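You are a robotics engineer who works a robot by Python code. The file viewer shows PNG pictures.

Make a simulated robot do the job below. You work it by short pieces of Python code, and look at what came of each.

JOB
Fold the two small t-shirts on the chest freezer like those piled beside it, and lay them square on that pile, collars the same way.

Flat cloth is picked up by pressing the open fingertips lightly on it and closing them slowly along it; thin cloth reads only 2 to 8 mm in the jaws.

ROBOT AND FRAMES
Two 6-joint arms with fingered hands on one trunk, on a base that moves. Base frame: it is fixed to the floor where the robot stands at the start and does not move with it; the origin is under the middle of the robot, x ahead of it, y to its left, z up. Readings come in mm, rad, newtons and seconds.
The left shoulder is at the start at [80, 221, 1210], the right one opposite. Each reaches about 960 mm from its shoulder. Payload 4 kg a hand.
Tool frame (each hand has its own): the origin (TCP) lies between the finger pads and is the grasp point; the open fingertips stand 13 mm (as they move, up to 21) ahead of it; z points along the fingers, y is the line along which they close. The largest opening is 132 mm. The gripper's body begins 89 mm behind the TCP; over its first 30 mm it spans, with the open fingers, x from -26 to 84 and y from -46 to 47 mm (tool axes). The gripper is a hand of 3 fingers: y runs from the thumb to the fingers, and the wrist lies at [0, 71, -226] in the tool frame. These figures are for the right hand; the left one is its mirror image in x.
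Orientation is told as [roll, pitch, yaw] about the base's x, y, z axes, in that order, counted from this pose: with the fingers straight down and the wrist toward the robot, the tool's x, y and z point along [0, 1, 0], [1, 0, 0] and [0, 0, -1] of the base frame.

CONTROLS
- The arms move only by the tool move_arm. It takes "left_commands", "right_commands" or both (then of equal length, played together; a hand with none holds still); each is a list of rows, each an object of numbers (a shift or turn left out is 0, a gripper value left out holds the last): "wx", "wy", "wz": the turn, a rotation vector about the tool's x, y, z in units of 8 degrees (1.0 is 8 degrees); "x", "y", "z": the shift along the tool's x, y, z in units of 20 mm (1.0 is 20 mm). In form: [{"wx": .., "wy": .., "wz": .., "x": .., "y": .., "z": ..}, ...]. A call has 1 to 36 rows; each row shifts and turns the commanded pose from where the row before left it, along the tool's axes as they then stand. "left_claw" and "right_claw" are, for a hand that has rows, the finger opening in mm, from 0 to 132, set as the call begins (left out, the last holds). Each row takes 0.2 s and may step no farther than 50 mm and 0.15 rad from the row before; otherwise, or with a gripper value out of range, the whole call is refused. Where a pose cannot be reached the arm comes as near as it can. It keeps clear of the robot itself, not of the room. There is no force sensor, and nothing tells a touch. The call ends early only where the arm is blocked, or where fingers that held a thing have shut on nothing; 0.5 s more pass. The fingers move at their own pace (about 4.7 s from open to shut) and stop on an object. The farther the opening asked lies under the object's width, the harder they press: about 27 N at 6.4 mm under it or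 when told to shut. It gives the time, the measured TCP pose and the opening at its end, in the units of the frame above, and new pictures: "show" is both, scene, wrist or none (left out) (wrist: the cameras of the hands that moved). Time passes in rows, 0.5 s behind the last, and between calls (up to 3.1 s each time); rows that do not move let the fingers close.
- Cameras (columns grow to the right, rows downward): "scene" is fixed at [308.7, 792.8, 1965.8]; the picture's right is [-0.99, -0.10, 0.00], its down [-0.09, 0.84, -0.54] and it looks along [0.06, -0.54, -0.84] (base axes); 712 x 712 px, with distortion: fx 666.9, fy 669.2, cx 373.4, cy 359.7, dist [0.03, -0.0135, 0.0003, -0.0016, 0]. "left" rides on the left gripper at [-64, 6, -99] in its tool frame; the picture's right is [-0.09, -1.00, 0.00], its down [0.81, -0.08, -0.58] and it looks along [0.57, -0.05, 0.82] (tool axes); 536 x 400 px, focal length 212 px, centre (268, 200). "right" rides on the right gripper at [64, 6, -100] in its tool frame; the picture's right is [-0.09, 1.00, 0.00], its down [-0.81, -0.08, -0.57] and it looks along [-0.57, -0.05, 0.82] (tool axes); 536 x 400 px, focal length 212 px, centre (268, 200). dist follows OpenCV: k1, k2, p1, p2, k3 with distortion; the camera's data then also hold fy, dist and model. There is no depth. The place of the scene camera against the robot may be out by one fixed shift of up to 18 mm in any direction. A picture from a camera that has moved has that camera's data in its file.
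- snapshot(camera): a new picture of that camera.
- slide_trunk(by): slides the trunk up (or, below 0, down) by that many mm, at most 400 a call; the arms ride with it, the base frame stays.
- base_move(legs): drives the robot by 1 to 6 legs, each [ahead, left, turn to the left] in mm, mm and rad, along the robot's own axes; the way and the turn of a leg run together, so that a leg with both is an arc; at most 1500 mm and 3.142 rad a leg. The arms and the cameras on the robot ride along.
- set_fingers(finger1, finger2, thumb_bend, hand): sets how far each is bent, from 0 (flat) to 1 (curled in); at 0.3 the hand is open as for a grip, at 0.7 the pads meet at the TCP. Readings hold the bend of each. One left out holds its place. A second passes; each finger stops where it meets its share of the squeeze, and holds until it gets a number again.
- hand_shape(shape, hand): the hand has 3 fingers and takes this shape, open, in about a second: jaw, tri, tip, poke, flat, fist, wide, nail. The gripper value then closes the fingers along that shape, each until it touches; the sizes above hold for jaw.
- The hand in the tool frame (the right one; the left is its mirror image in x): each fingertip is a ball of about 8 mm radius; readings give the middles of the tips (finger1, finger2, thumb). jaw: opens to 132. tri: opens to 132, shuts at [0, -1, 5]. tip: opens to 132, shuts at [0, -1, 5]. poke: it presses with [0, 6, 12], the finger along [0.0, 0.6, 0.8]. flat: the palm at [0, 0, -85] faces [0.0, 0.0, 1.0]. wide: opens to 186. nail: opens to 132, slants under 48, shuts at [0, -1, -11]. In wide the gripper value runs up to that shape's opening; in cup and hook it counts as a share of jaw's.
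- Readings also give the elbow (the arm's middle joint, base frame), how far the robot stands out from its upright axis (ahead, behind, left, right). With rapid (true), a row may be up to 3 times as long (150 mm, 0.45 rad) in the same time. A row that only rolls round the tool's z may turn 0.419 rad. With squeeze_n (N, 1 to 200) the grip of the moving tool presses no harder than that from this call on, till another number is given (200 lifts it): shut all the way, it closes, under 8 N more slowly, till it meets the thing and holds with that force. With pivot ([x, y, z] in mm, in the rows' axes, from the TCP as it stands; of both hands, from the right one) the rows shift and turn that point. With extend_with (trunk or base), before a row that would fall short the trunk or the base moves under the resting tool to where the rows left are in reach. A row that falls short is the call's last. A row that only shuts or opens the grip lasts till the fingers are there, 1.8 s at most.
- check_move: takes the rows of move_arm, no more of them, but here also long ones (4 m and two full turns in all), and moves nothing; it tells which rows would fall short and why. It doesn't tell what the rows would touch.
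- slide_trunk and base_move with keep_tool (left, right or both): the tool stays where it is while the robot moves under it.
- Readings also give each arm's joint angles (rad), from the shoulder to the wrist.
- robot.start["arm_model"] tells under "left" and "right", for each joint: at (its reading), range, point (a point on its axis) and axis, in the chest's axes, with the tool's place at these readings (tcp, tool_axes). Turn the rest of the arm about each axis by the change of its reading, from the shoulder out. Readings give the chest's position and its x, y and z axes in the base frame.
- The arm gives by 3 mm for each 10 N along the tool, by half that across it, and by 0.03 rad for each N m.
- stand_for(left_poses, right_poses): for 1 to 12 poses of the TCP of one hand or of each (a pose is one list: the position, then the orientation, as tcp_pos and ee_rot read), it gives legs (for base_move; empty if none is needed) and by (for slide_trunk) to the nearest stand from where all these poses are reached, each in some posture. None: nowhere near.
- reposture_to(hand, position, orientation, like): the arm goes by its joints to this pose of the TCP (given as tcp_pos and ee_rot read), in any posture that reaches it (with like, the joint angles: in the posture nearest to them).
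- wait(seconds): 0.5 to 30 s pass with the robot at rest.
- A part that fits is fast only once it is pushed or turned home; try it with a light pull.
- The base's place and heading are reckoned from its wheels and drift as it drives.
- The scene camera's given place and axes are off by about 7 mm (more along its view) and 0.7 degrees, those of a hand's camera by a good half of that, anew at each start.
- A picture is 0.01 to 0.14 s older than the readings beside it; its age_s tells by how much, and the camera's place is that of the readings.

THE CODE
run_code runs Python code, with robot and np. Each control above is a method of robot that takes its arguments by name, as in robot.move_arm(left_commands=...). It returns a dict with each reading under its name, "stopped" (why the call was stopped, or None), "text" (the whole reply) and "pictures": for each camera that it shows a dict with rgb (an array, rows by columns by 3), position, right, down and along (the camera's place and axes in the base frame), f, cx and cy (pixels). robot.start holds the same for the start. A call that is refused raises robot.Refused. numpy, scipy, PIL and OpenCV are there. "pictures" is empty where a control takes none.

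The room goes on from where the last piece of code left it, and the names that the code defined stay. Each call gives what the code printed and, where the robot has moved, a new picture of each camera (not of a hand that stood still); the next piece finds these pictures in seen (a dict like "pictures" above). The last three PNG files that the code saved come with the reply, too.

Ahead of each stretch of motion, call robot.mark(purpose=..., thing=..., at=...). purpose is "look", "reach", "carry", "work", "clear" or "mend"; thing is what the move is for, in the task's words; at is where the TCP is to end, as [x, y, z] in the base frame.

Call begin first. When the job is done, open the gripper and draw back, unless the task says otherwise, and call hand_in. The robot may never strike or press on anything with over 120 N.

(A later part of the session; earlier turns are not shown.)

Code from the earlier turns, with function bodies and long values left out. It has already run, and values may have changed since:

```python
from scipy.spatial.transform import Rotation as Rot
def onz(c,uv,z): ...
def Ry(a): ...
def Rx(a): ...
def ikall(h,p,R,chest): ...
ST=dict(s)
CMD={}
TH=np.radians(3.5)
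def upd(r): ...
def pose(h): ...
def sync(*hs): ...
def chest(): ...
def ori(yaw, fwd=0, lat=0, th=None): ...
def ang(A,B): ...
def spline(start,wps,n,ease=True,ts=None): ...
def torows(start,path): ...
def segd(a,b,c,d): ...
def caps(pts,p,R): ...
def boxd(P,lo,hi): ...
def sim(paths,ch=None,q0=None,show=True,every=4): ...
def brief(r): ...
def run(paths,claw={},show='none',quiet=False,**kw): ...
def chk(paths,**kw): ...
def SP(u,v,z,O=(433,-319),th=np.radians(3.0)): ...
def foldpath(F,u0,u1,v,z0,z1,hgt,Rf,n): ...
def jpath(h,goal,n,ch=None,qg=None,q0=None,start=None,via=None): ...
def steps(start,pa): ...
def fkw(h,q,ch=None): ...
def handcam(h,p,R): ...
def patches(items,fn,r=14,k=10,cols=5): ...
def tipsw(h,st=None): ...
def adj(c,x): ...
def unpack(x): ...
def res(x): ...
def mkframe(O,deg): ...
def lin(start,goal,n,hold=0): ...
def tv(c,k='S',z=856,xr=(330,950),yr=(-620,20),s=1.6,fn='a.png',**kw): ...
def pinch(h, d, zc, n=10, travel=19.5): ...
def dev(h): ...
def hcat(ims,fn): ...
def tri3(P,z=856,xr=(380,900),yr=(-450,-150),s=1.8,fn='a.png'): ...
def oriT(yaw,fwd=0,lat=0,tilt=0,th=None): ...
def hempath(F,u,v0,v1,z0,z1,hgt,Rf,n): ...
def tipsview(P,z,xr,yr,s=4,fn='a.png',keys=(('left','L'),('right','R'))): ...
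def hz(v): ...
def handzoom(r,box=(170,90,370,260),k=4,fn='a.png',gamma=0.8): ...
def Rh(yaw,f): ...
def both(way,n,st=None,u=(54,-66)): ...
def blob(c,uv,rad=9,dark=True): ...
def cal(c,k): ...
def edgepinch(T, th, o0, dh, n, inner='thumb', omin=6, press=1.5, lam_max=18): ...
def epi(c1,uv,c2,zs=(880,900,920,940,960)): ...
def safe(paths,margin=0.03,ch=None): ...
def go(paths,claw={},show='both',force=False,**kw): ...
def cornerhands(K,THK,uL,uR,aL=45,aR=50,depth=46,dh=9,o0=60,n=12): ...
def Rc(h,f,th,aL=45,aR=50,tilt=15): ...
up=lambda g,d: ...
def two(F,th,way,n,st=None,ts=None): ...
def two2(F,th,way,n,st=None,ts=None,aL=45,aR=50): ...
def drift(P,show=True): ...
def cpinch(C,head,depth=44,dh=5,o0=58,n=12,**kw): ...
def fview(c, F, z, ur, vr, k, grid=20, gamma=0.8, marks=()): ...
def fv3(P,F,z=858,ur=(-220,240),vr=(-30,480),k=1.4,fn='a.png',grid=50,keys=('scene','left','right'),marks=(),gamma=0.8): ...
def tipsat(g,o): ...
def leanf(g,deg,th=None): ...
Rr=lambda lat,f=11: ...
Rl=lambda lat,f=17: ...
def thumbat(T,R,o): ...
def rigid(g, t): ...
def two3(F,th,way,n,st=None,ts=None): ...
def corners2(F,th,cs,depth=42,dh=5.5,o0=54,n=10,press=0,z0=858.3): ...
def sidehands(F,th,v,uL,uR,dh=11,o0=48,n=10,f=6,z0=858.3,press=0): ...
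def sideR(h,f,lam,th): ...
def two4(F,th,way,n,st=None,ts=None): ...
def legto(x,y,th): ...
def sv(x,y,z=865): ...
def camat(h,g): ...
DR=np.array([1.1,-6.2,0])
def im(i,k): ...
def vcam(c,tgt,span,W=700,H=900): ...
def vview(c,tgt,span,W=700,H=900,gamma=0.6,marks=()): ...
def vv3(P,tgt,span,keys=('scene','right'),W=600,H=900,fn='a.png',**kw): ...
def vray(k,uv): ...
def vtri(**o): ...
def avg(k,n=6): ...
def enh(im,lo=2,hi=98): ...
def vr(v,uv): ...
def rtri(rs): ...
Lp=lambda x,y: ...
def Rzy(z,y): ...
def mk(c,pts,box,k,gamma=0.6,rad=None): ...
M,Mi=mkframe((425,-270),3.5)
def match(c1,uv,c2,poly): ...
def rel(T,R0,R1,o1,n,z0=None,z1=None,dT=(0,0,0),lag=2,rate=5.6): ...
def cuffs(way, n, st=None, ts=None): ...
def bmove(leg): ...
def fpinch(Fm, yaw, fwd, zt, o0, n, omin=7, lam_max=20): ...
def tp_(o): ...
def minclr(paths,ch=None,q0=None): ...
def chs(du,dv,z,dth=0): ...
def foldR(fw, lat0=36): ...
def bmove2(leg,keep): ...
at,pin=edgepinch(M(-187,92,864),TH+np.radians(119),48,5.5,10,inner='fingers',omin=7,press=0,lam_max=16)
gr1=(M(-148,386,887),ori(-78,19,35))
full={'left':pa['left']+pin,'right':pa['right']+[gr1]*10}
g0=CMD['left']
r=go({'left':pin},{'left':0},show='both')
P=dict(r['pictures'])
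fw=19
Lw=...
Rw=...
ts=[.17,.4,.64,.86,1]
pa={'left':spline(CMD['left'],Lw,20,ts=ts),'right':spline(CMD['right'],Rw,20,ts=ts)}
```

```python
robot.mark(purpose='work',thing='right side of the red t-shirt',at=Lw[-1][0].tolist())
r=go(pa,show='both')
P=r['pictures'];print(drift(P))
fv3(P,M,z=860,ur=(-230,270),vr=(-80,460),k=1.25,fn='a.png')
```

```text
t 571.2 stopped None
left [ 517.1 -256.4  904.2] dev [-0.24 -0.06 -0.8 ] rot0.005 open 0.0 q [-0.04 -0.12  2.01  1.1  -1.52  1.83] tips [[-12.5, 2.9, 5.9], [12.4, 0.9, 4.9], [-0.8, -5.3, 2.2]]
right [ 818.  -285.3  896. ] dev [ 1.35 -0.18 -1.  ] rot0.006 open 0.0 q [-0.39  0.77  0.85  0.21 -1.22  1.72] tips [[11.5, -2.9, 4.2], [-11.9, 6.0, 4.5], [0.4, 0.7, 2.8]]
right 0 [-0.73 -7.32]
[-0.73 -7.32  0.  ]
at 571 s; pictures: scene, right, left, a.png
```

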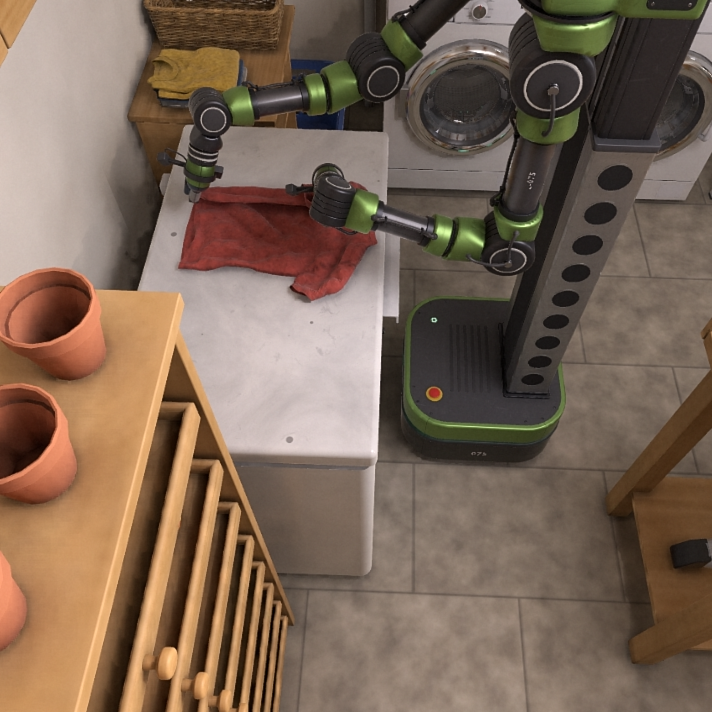

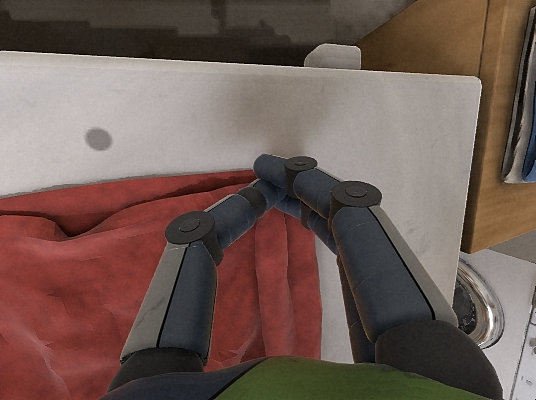

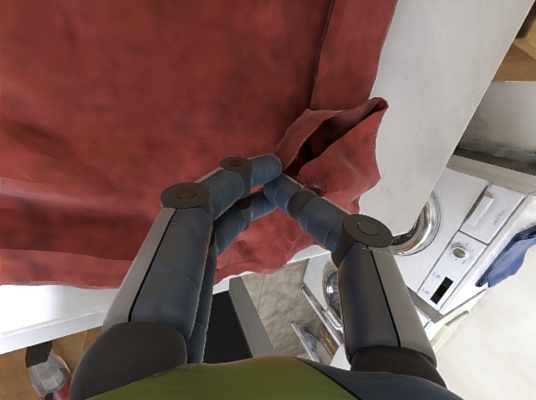

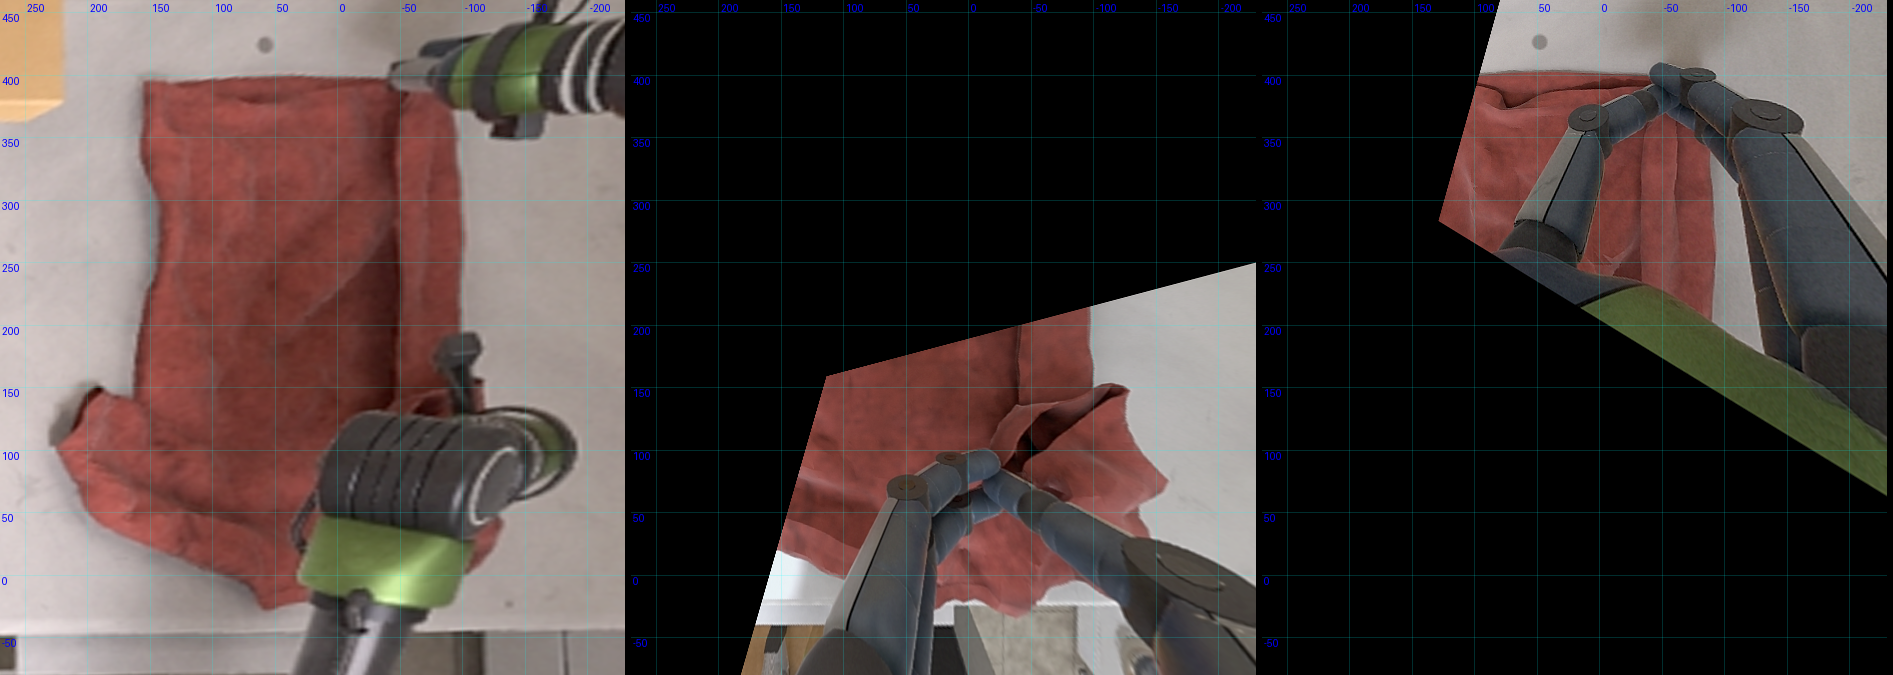

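```python
S_=cal(avg('scene',5),'S');L_=cal(avg('left',4),'L')
print(Mi(L_['position']),L_['position'][2])
o,d=L_['position'],None
pts=[onz(L_,(386,103),z) for z in(860,880,900,920,940)]
print([Mi(p).round() for p in pts])
hcat([mk(S_,pts,(260,150,400,260),6,0.6,2),mk(L_,[],(200,40,460,300),2.6,0.6)],'a.png')
```

```text
[ 65.88 141.88] 1002.4636611558303
[array([-124.,  150.]), array([-98., 149.]), array([-71., 148.]), array([-44., 146.]), array([-18., 145.])]
at 571 s; pictures: a.png
```

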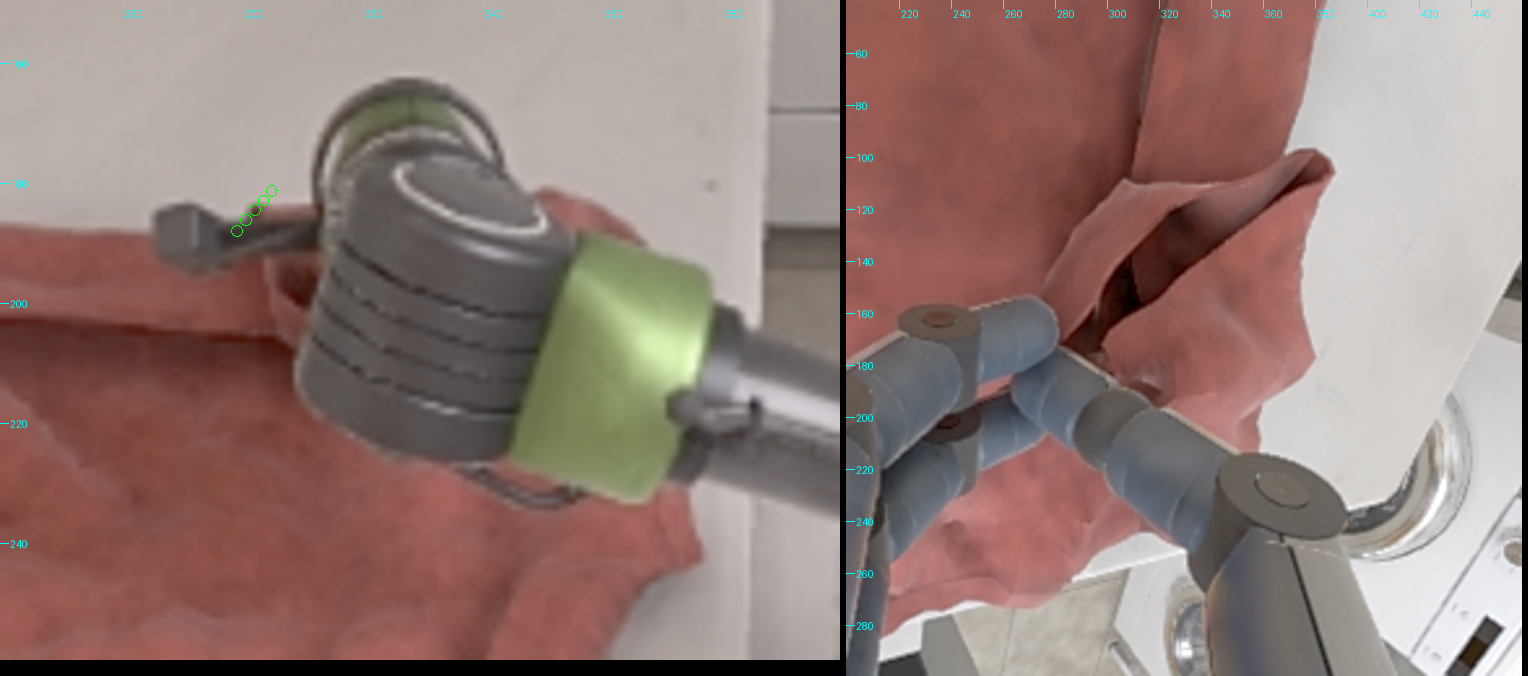

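```python
Lw=[(M(26,96,897),ori(78,8,-27)),(M(38,98,885),ori(66,8,-28))]
Rw=[(M(-30,390,890),ori(-90,23,-25)),(M(-22,390,882),ori(-90,23,-27))]
pa={'left':spline(CMD['left'],Lw,7,ts=[.5,1]),'right':spline(CMD['right'],Rw,7,ts=[.5,1])}
sim(pa,every=3);ok=safe(pa);print(ok,tipsat(pa['left'][-1],-4)[:,2],tipsat(pa['right'][-1],-8)[:,2])
if ok:
    robot.mark(purpose='work',thing='right side of the red t-shirt',at=Lw[-1][0].tolist())
    r=go(pa,show='both')
    P=r['pictures'];print(drift(P))
    fv3(P,M,z=865,ur=(-230,270),vr=(-80,460),k=1.25,fn='a.png')
```

```text
0 | l [ 518 -252  904] q[-0.02 -0.1   1.98  1.13 -1.57  1.78] e0 dq0.05 freezer104 | r [ 817 -283  896] q[-0.4   0.77  0.84  0.2  -1.21  1.72] e0 dq0.02 freezer92  self112 
 3 | l [ 520 -236  895] q[ 0.04 -0.05  1.9   1.18 -1.76  1.54] e0 dq0.08 freezer94 | r [ 816 -275  889] q[-0.42  0.8   0.76  0.15 -1.16  1.73] e0 dq0.03 freezer82  self119 
 6 | l [ 520 -226  885] q[ 0.06 -0.02  1.84  1.18 -1.87  1.37] e0 dq0.04 freezer83 | r [ 816 -268  882] q[-0.44  0.83  0.67  0.12 -1.12  1.75] e0 dq0.02 freezer74  self127 
True [874.72 881.99 883.97] [883.89 875.54 876.68]
t 573.2 stopped None
left [ 520.6 -225.7  884.2] dev [ 0.1   0.39 -0.8 ] rot0.004 open 0.0 q [ 0.07 -0.02  1.85  1.18 -1.87  1.37] tips [[-11.1, 2.2, 5.6], [11.9, 2.3, 4.7], [-0.8, -5.3, 2.2]]
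right [ 816.8 -268.   880.6] dev [ 1.18  0.15 -1.4 ] rot0.002 open 0.0 q [-0.45  0.83  0.68  0.11 -1.13  1.75] tips [[11.5, -2.9, 4.2], [-11.9, 6.0, 4.5], [0.4, 0.7, 2.8]]
right 0 [-0.57 -7.55]
[-0.57 -7.55  0.  ]
at 573 s; pictures: scene, right, left, a.png
```

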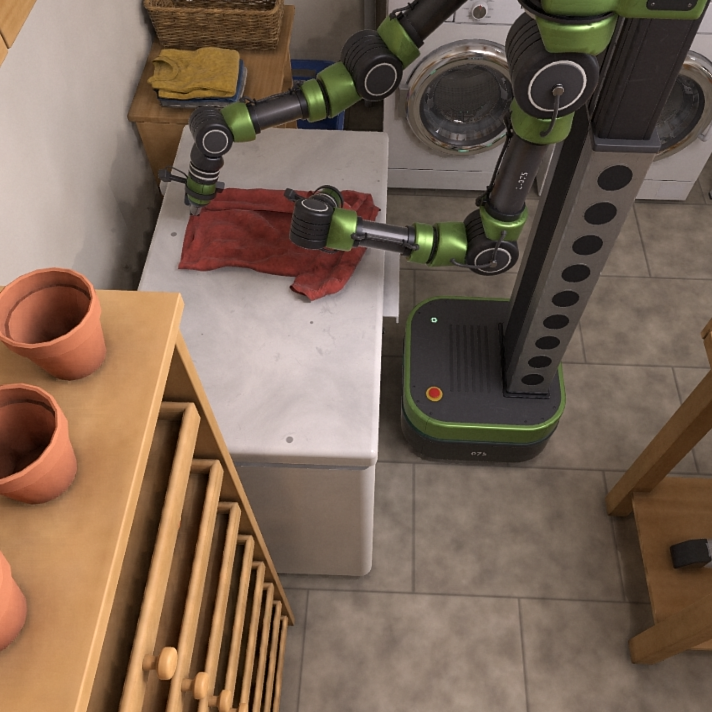

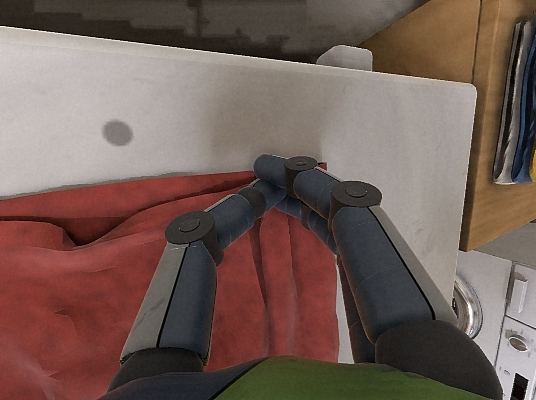

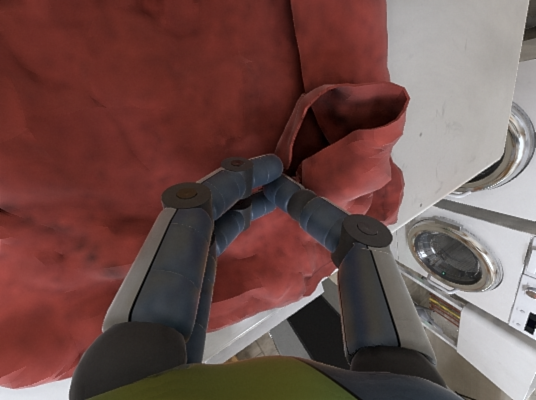

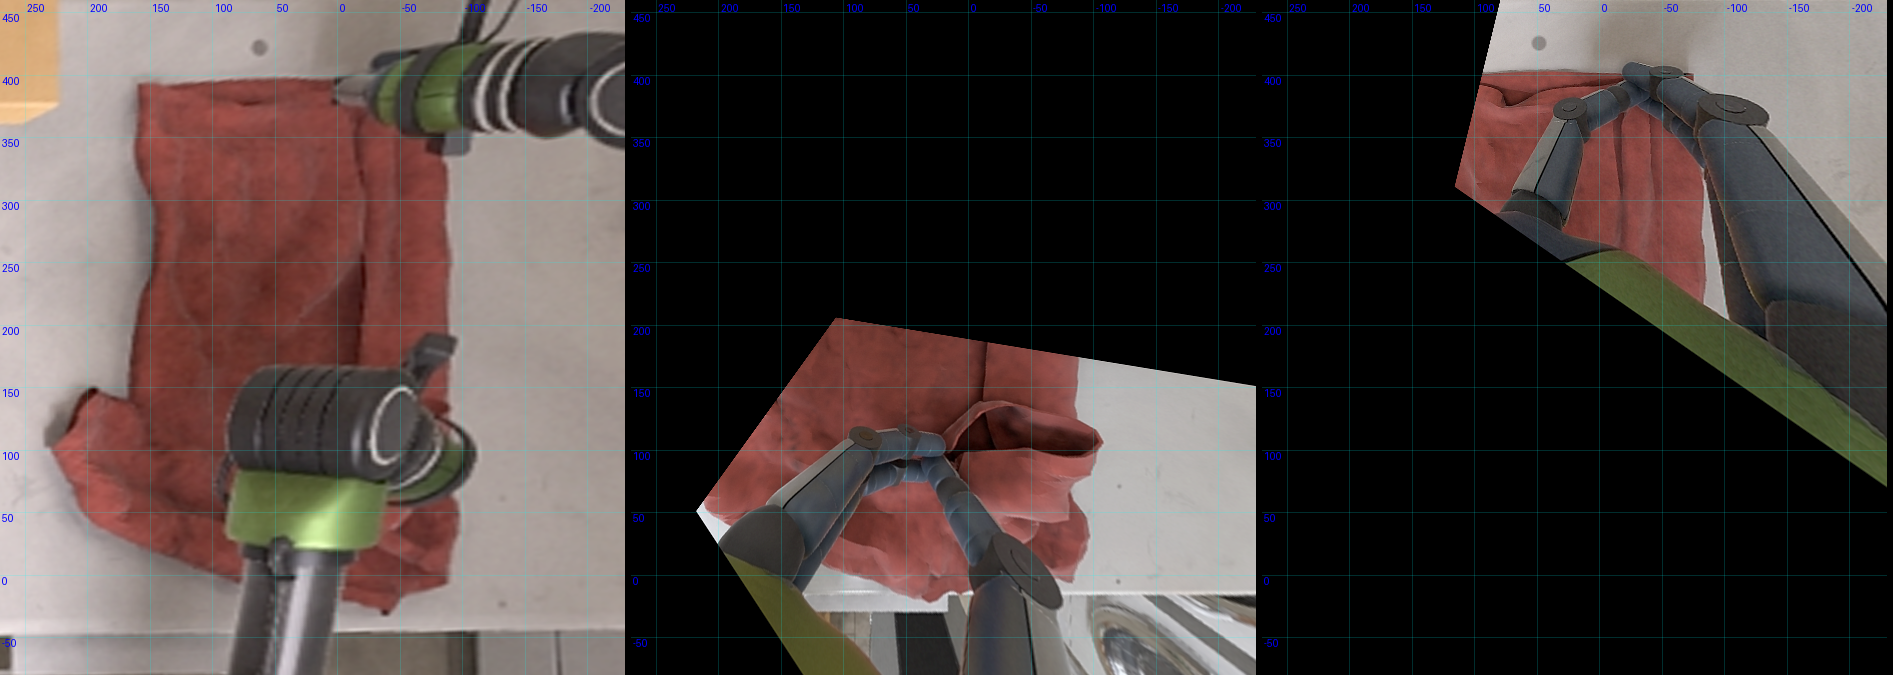

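```python
from scipy.spatial.transform import Slerp
def rel2(g0,stay,R1,o1,n,z1=None,dT=(0,0,0),lag=2,rate=5.6):
    off=lambda o:np.array([0,-o/2-8.5,4]) if stay=='thumb' else np.array([0,o/2+8,5])
    T=g0[0]+g0[1]@off(-6);sl=Slerp([0,1],Rot.from_matrix([g0[1],R1]));out=[]
    for i in range(n):
        t=(i+1)/n;o=float(np.clip(-6+rate*max(0,i+1-lag)*1.25,-6,o1));Tt=T+np.array(dT)*t
        if z1 is not None: Tt[2]=T[2]+(z1-T[2])*min(1,t*1.6)
        R=sl(t).as_matrix();out.append((Tt-R@off(o),R))
    return out
du=M(1,0,0)-M(0,0,0);dv=M(0,1,0)-M(0,0,0)
a=rel2(CMD['left'],'thumb',ori(68,6,-4),34,8,z1=877,dT=6*du)
b=rel2(CMD['right'],'fingers',ori(-90,20,-5),32,8,z1=877,dT=4*du)
for g,o in((a[-1],34),(b[-1],32)): print([(Mi(t).round(),t[2].round()) for t in tipsat(g,o)])
a+=spline(a[-1],[(a[-1][0]+4*du+[0,0,22],ori(69,6,-3)),(a[-1][0]+4*dv-6*du+[0,0,62],ori(72,4,0))],5)
b+=spline(b[-1],[(b[-1][0]+4*du+[0,0,20],ori(-90,22,-4)),(b[-1][0]-8*dv+[0,0,42],ori(-90,22,-2))],5)
pa={'left':a,'right':b}
sim(pa,every=4);ok=safe(pa);print(ok)
if ok:
    robot.mark(purpose='clear',thing='right side of the red t-shirt',at=a[-1][0].tolist())
    r=go(pa,{'left':34,'right':32},show='both')
    P=r['pictures'];print(drift(P))
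    fv3(P,M,z=865,ur=(-230,270),vr=(-80,460),k=1.25,fn='a.png')
```

```text
[(array([ 89., 104.]), np.float64(873.0)), (array([ 80., 126.]), np.float64(876.0)), (array([38., 96.]), np.float64(877.0))]
[(array([-24., 403.]), np.float64(881.0)), (array([-25., 381.]), np.float64(873.0)), (array([ 24., 392.]), np.float64(874.0))]
 0 | l [ 520 -225  884] q[ 0.04 -0.02  1.86  1.13 -1.87  1.4 ] e0 dq0.05 freezer85 | r [ 816 -268  882] q[-0.43  0.81  0.71  0.17 -1.13  1.73] e0 dq0.06 freezer76  self127 
 4 | l [ 524 -213  878] q[-0.03  0.01  1.89  0.94 -1.9   1.49] e0 dq0.05 freezer87 | r [ 815 -256  878] q[-0.38  0.78  0.77  0.38 -1.12  1.67] e0 dq0.05 freezer80  self131 
 8 | l [ 526 -200  890] q[-0.09  0.05  1.93  0.79 -1.96  1.58] e0 dq0.02 freezer101 | r [ 815 -244  886] q[-0.35  0.75  0.83  0.54 -1.12  1.64] e0 dq0.04 freezer91  self129 
10 | l [ 527 -200  919] q[-0.11  0.08  1.99  0.79 -2.01  1.69] e2 dq0.07 freezer131 | r [ 813 -243  906] q[-0.35  0.72  0.94  0.54 -1.16  1.67] e0 dq0.06 freezer110  self113 !!
11 | l [ 529 -204  933] q[-0.13  0.1   2.01  0.78 -2.01  1.75] e6 dq0.06 freezer145 | r [ 810 -245  916] q[-0.34  0.7   1.    0.55 -1.19  1.68] e0 dq0.06 freezer120  self104 !!
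12 | l [ 531 -208  942] q[-0.14  0.11  2.02  0.77 -2.01  1.79] e9 dq0.04 freezer153 | r [ 807 -247  922] q[-0.34  0.69  1.04  0.55 -1.21  1.69] e0 dq0.04 freezer126  self98 !!
left row 9 e0.0 [-0.09  0.06  1.96  0.79 -1.99  1.62]
False
at 573 s; pictures: none, as the robot has not moved
```

```python
a=rel2(CMD['left'],'thumb',ori(70,9,-3),34,8,z1=877,dT=6*du)
b=rel2(CMD['right'],'fingers',ori(-90,20,-3),32,8,z1=877,dT=4*du)
for g,o in((a[-1],34),(b[-1],32)): print([(Mi(t).round(),t[2].round()) for t in tipsat(g,o)])
a+=spline(a[-1],[(a[-1][0]+4*du+[0,0,22],ori(72,12,-3)),(a[-1][0]+8*dv-10*du+[0,0,62],ori(78,13,0))],5)
b+=spline(b[-1],[(b[-1][0]+4*du+[0,0,20],ori(-90,22,-3)),(b[-1][0]-8*dv+[0,0,42],ori(-90,22,-2))],5)
pa={'left':a,'right':b}
sim(pa,every=4);ok=safe(pa);print(ok)
if ok:
    robot.mark(purpose='clear',thing='right side of the red t-shirt',at=a[-1][0].tolist())
    r=go(pa,{'left':34,'right':32},show='both')
    P=r['pictures'];print(drift(P))
    fv3(P,M,z=865,ur=(-230,270),vr=(-80,460),k=1.25,fn='a.png')
```

```text
[(array([ 89., 102.]), np.float64(874.0)), (array([ 81., 125.]), np.float64(878.0)), (array([38., 96.]), np.float64(877.0))]
[(array([-24., 403.]), np.float64(881.0)), (array([-25., 381.]), np.float64(873.0)), (array([ 24., 392.]), np.float64(875.0))]
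 0 | l [ 520 -225  884] q[ 0.04 -0.02  1.86  1.13 -1.87  1.4 ] e0 dq0.05 freezer85 | r [ 816 -268  882] q[-0.43  0.81  0.72  0.17 -1.13  1.73] e0 dq0.06 freezer76  self127 
 4 | l [ 523 -213  879] q[-0.04 -0.01  1.92  0.92 -1.86  1.48] e0 dq0.05 freezer87 | r [ 815 -256  878] q[-0.37  0.77  0.78  0.4  -1.12  1.67] e0 dq0.06 freezer81  self133 
 8 | l [ 525 -199  891] q[-0.1  -0.    1.99  0.76 -1.89  1.57] e0 dq0.04 freezer101 | r [ 815 -244  887] q[-0.34  0.74  0.84  0.57 -1.12  1.63] e0 dq0.03 freezer92  self134 
12 | l [ 534 -211  943] q[-0.16  0.03  2.12  0.7  -1.88  1.77] e0 dq0.04 freezer152 | r [ 807 -247  922] q[-0.34  0.69  1.04  0.55 -1.22  1.69] e0 dq0.04 freezer126  self100 
True
t 576.2 stopped None
left [ 533.8 -211.2  942.3] dev [-0.16  0.27 -0.75] rot0.004 open 35.1 q [-0.16  0.03  2.13  0.7  -1.88  1.77] tips [[-12.5, 24.7, 6.0], [11.8, 25.1, 4.2], [0.4, -25.6, 4.2]]
right [ 807.4 -247.   921.4] dev [ 0.85 -0.   -1.04] rot0.005 open 31.8 q [-0.34  0.69  1.05  0.55 -1.22  1.7 ] tips [[12.1, 24.6, 5.3], [-12.4, 23.8, 5.0], [-0.1, -24.3, 4.4]]
right 0 [-0.93 -7.11]
[-0.93 -7.11  0.  ]
at 576 s; pictures: scene, right, left, a.png
```

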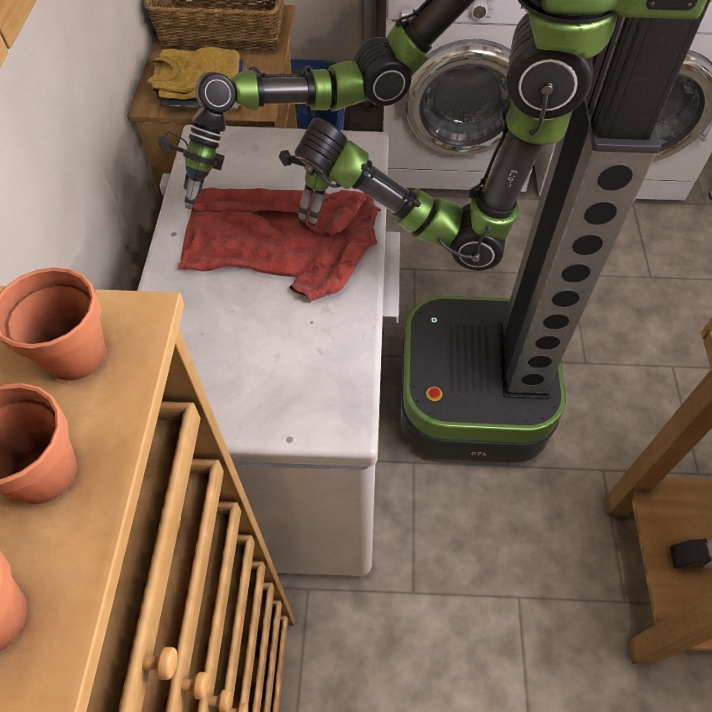

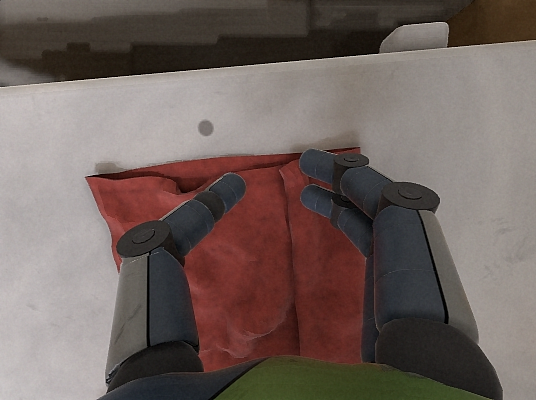

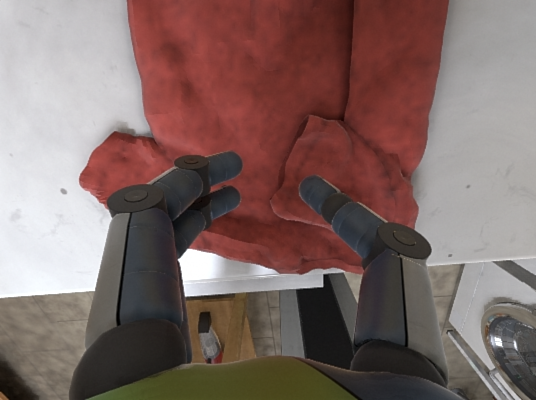

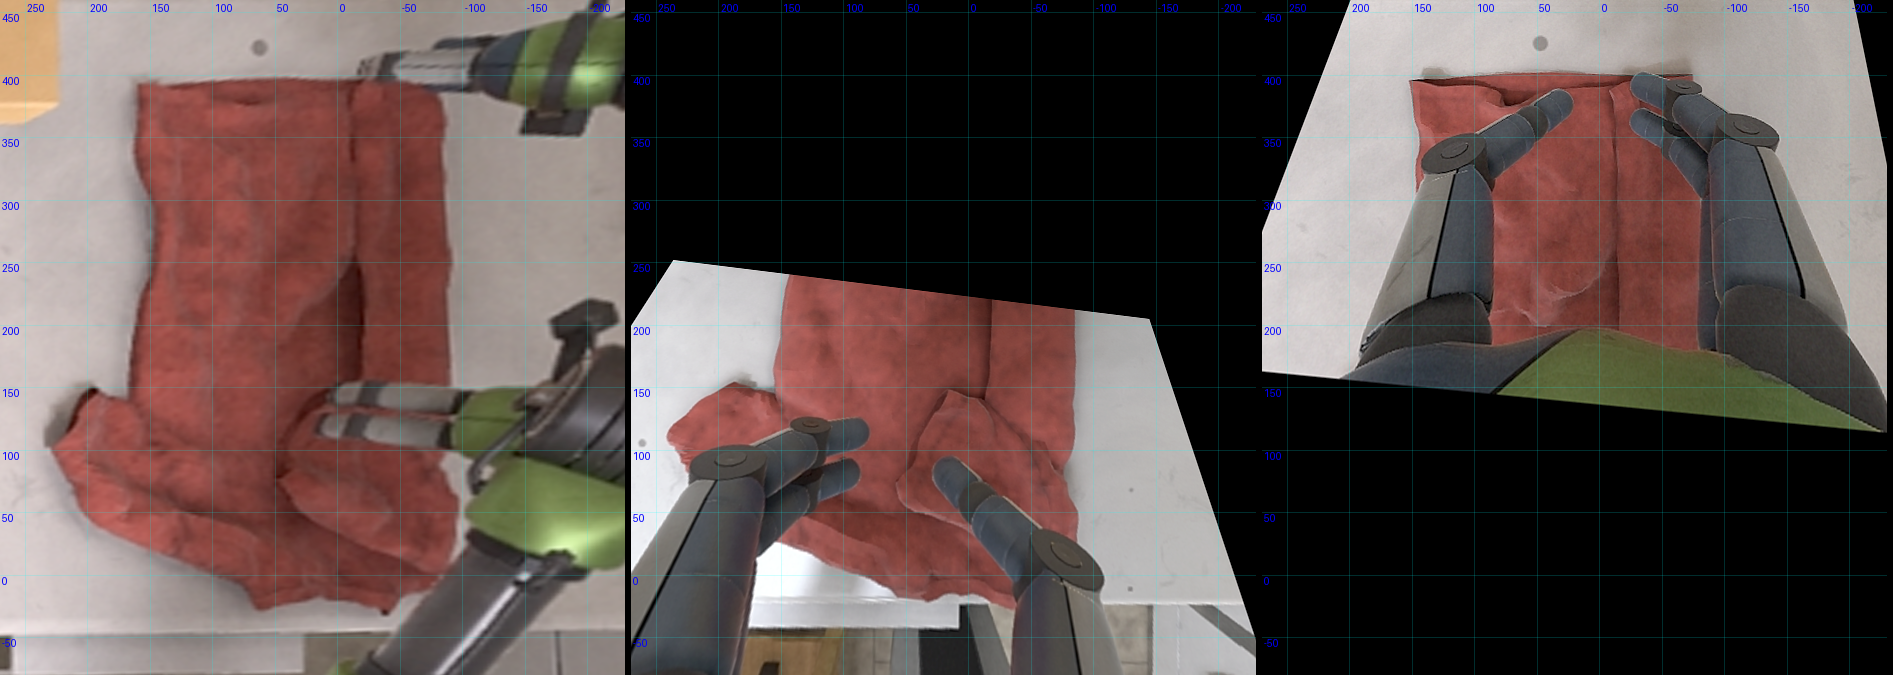

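```python
DR[:]=(-0.5,-7.5,0)
S_=cal(avg('scene',6),'S');L_=cal(avg('left',4),'L');R_=cal(avg('right',4),'R')
hcat([mk(S_,[],(270,235,385,315),6,0.6),mk(L_,[],(50,90,230,270),2.7,0.6),mk(R_,[],(60,130,240,310),2.7,0.6)],'a.png')
hcat([fview(c,M,858,(60,280),(-40,420),1.6,20,0.7) for c in(S_,L_,R_)],'b.png')
```

```text
at 576 s; pictures: a.png, b.png
```

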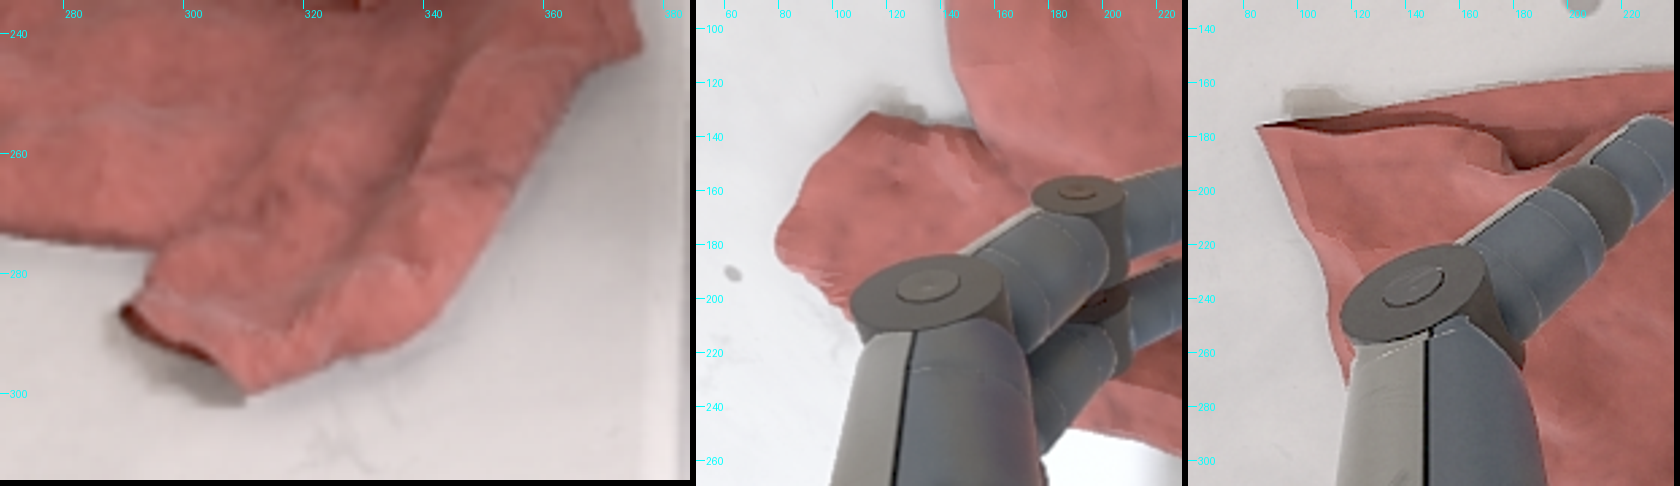

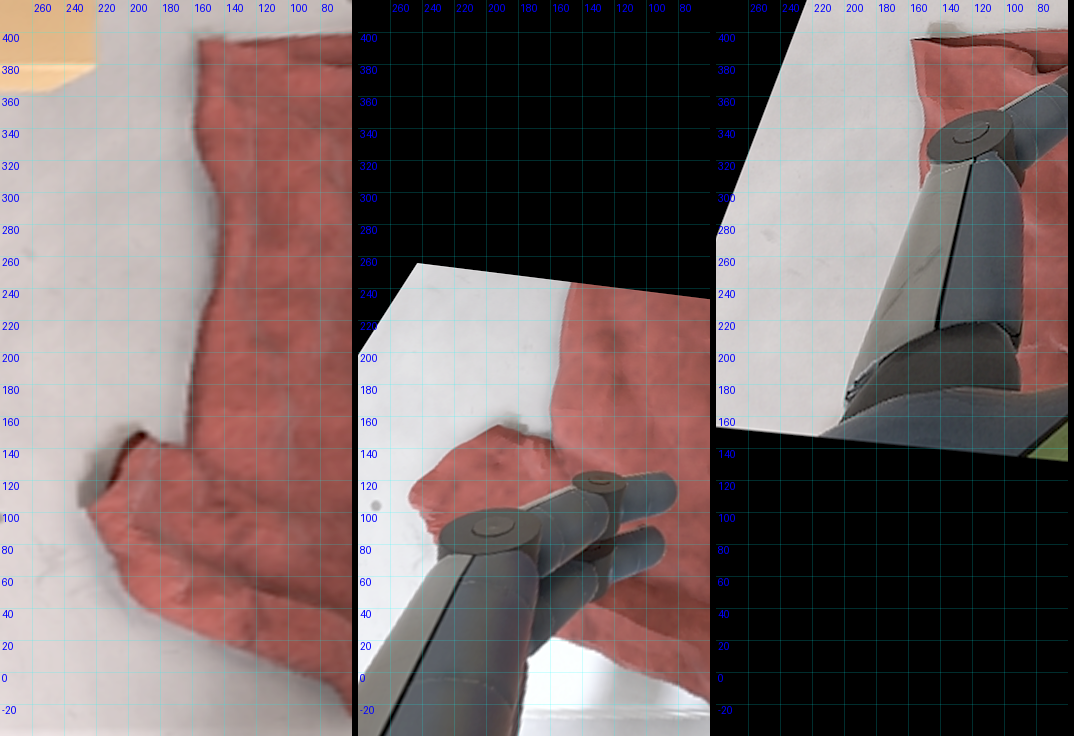

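```python
c0=np.array(chest());ch=chs(95,0,1382);shf=95*du
q0={h:np.array(ST[h+'_joint angles']) for h in('left','right')}
st={h:(CMD[h][0]+shf,CMD[h][1]) for h in('left','right')}
def farpinch(T,yaw,f,o0=48,dh=5.5,n=10,lam_max=18):
    at,pin=edgepinch(T,TH+np.radians(yaw),o0,dh,n,omin=7,press=0,lam_max=lam_max)
    def lf(g):
        R=leanf(g,f,TH)[1];t=g[0]+g[1]@np.array([0,-1,0])*0
        return (g[0],R)
    return (lambda o,dz:lf(at(o,dz))),[lf(g) for g in pin]
for f in(6,10,14):
    atL,pinL=farpinch(M(126,372,865.5),-95,f)
    print(f,minclr({'left':[atL(48,45),atL(48,0)]+pinL,'right':[(M(60,110,950),ori(-110,6,0))]},ch=ch)[:3], tipsat(atL(48,0),48)[:,2],tipsat(pinL[-1],4)[:,2])
```

```text
6 (np.float64(119.63564117175255), 6.141781484465574e-13, {'left': array([0.04, 0.86, 0.  , 0.85, 0.93, 1.57, 1.51]), 'right': array([0.44, 0.09, 0.  , 2.07, 0.44, 1.55, 2.45])}) [858.42 860.92 865.51] [858.64 861.14 865.35]
10 (np.float64(113.26989667304301), 1.662615067929389e-12, {'left': array([0.04, 0.77, 0.  , 0.96, 0.93, 1.56, 1.5 ]), 'right': array([0.44, 0.09, 0.  , 2.07, 0.44, 1.55, 2.45])}) [857.86 862.01 865.32] [857.94 862.09 865.3 ]
14 (np.float64(108.97491232864505), 7.605689641003331e-13, {'left': array([0.04, 0.7 , 0.  , 1.05, 0.93, 1.53, 1.48]), 'right': array([0.44, 0.09, 0.  , 2.07, 0.44, 1.55, 2.45])}) [857.34 863.13 865.15] [857.28 863.06 865.26]
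at 576 s; pictures: none, as the robot has not moved
```

```python
atL,pinL=farpinch(M(126,372,864.5),-95,4)
hl=atL(48,48);gl=(hl[0]-shf,hl[1])
grr=(M(30,108,955),ori(-116,6,0))
pa={'left':spline(CMD['left'],[(M(105,200,950),ori(82,10,-4)),(M(105,300,940),ori(84,8,-5)),gl],14,ts=[.35,.68,1]),
    'right':spline(CMD['right'],[(M(-35,300,945),ori(-97,16,3)),(M(-30,190,958),ori(-108,9,3)),grr],14,ts=[.33,.66,1])}
sim(pa,every=2);print(safe(pa));chk(pa)
```

```text
0 | l [ 543 -201  945] q[-0.13  0.06  2.1   0.72 -1.89  1.76] e0 dq0.03 freezer154 | r [ 798 -254  926] q[-0.33  0.65  1.11  0.56 -1.25  1.72] e0 dq0.06 freezer130  self109 
 2 | l [ 570 -175  948] q[-0.04  0.13  2.01  0.77 -1.92  1.73] e0 dq0.05 freezer149 | r [ 771 -273  935] q[-0.3   0.57  1.29  0.59 -1.33  1.81] e0 dq0.09 freezer141  self118 
 4 | l [ 610 -154  950] q[ 0.02  0.24  1.87  0.82 -1.92  1.72] e0 dq0.08 freezer136 | r [ 729 -286  944] q[-0.28  0.46  1.49  0.62 -1.4   1.94] e0 dq0.10 freezer149  self85 
 6 | l [ 663 -149  947] q[ 0.03  0.37  1.66  0.82 -1.87  1.69] e0 dq0.12 freezer137 | r [ 670 -288  954] q[-0.32  0.34  1.7   0.57 -1.45  2.14] e0 dq0.11 freezer139  self57 
 8 | l [ 718 -147  940] q[ 0.03  0.52  1.4   0.81 -1.79  1.64] e0 dq0.13 freezer151 | r [ 611 -288  958] q[-0.37  0.24  1.88  0.52 -1.49  2.34] e0 dq0.09 freezer142  self95 
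10 | l [ 759 -158  930] q[ 0.01  0.65  1.14  0.79 -1.72  1.59] e0 dq0.13 freezer141 | r [ 568 -270  958] q[-0.47  0.18  1.97  0.41 -1.48  2.48] e0 dq0.07 freezer151  self109 
12 | l [ 786 -176  918] q[-0.02  0.77  0.89  0.78 -1.62  1.54] e0 dq0.12 freezer130 | r [ 540 -244  956] q[-0.57  0.16  2.    0.32 -1.46  2.61] e0 dq0.06 freezer156  self75 
13 | l [ 795 -184  914] q[-0.03  0.82  0.79  0.78 -1.58  1.52] e0 dq0.11 freezer125 | r [ 531 -233  955] q[-0.61  0.16  1.99  0.28 -1.46  2.66] e0 dq0.05 freezer157  self62 
True
every row is in reach
left fingertips at the last pose, as now bent (base frame): [[808.0, -159.0, 908.0], [784.0, -158.0, 906.0], [795.0, -209.0, 912.0]]
right fingertips at the last pose, as now bent (base frame): [[535.0, -260.0, 948.0], [513.0, -251.0, 946.0], [542.0, -210.0, 951.0]]
at 576 s; pictures: scene
```

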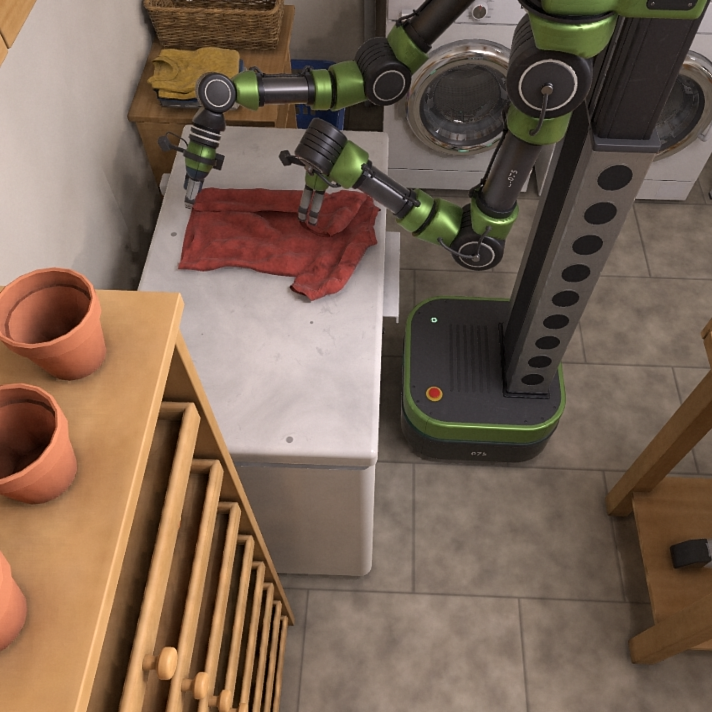

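```python
robot.mark(purpose='reach',thing='left hem corner and left sleeve of the red t-shirt',at=hl[0].tolist())
r=go(pa,{'left':48,'right':48},show='none')
assert not r['stopped']
b=ST['robot x, y, heading'];r=bmove(legto(b[0]+shf[0],b[1]+shf[1],b[2]))
P={k:avg(k,3) for k in('scene','left','right')};print(drift(P),chest())
fv3(P,M,z=858,ur=(-130,320),vr=(-80,460),k=1.3,fn='a.png',grid=20)
```

```text
t 579.6 stopped None
left [ 795.  -182.9  913.4] dev [-0.27  0.71 -0.63] rot0.007 open 48.5 q [-0.03  0.81  0.83  0.78 -1.59  1.53] tips [[-11.7, 31.6, 5.5], [12.1, 31.8, 4.8], [0.4, -33.0, 4.6]]
right [ 531.7 -233.3  954.1] dev [ 0.73  0.16 -0.9 ] rot0.002 open 48.5 q [-0.61  0.16  2.    0.28 -1.46  2.65] tips [[11.7, 32.0, 5.3], [-12.3, 31.9, 5.4], [0.8, -33.2, 4.1]]
None [  63.   -236.8     0.05] [ 2.73 -0.99 -0.93] [ 4.23 -1.04 -1.  ]
left 0 [  0.11 -11.04]
[  0.11 -11.04   0.  ] (67.1, -237.3, 1382.2, 0.051)
at 582 s; pictures: scene, right, left, a.png
```

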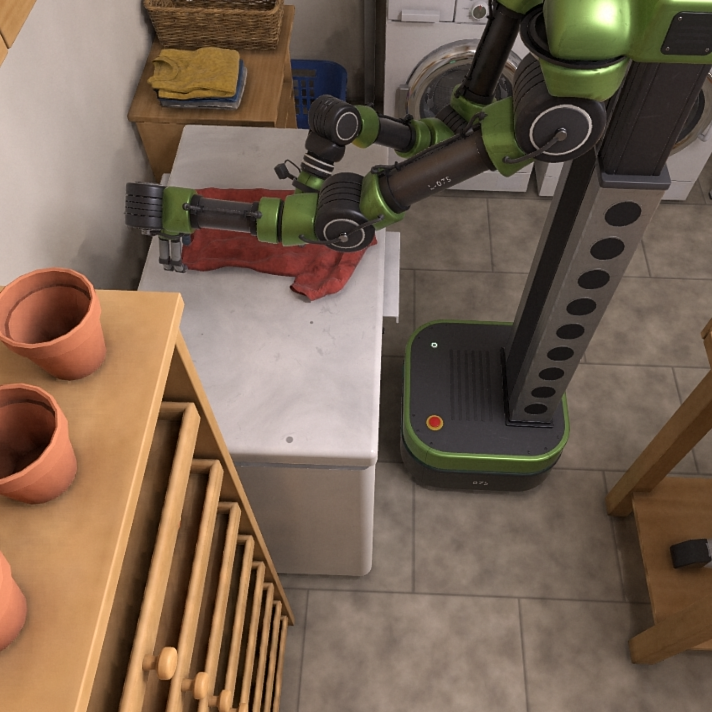

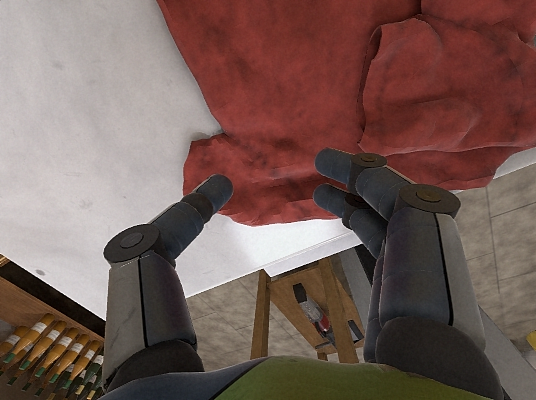

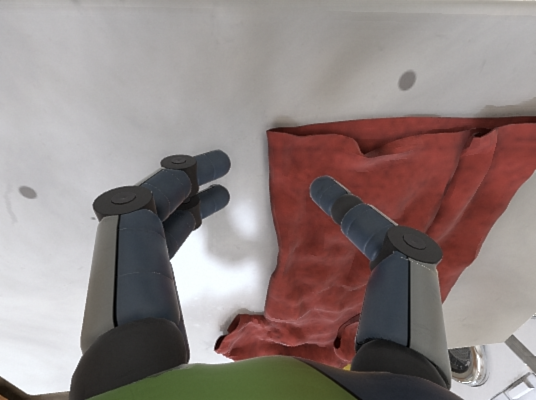

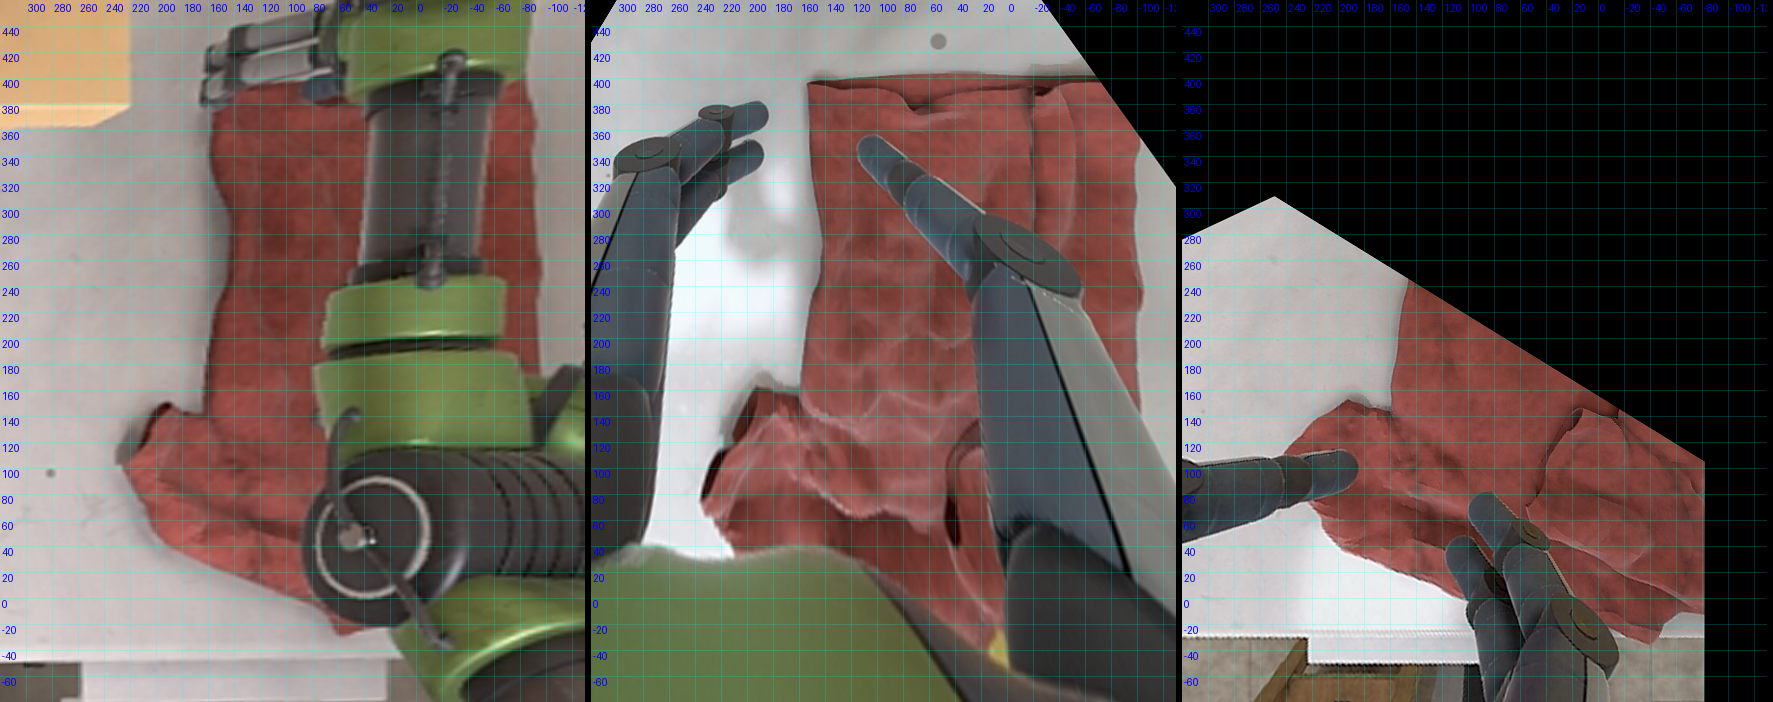

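```python
sync('left','right')
for h in CMD: CMD[h]=(CMD[h][0]+[0,0,0.8],CMD[h][1])
DR[:]=(0,-10,0)
atL,pinL=farpinch(M(124,374,864.3),-95,4)
pa={'left':spline(CMD['left'],[atL(48,16),atL(48,0.5)],6)}
print(minclr({'left':pa['left']+pinL,'right':[CMD['right']]})[:3])
robot.mark(purpose='reach',thing='left hem corner of the red t-shirt',at=pinL[-1][0].tolist())
r=go(pa,show='none')
assert not r['stopped'] and np.linalg.norm(dev('left'))<4
r=go({'left':pinL},{'left':0},show='both')
P=dict(r['pictures'])
L_=cal(P['left'],'L');mk(L_,[],(160,90,400,270),4,0.6).save('a.png')
```

```text
(np.float64(62.232302979572154), 3.1125774343326855e-11, {'left': array([0.04, 0.95, 0.  , 0.78, 0.94, 1.57, 1.5 ]), 'right': array([0.61, 0.16, 0.  , 1.99, 0.28, 1.46, 2.66])})
t 583.4 stopped None
left [791.9 -89.5 866.9] dev [0.31 1.16 0.57] rot0.002 open 48.5 q [-0.03  0.86  0.59  0.78 -1.46  1.4 ] tips [[-11.7, 31.6, 5.5], [12.1, 31.8, 4.8], [0.4, -33.0, 4.6]]
right [ 526.5 -140.2  954. ] dev [-0.5  0.9 -0.8] rot0.000 open 48.5 q [-0.61  0.16  2.    0.28 -1.46  2.65] tips [[11.7, 32.0, 5.3], [-12.3, 31.9, 5.4], [0.8, -33.2, 4.1]]
t 586.1 stopped None
left [ 791.9 -108.9  866.4] dev [0.84 1.84 0.66] rot0.005 open 0.0 q [-0.01  0.92  0.42  0.93 -1.44  1.3 ] tips [[-11.9, 6.4, 7.0], [12.0, 9.2, 4.7], [-0.3, -7.5, 6.0]]
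right [ 526.8 -140.1  954. ] dev [-0.2  1.  -0.8] rot0.000 open 48.5 q [-0.61  0.16  2.    0.28 -1.46  2.65] tips [[11.7, 32.0, 5.3], [-12.3, 31.9, 5.4], [0.8, -33.2, 4.1]]
at 586 s; pictures: scene, left, a.png
```

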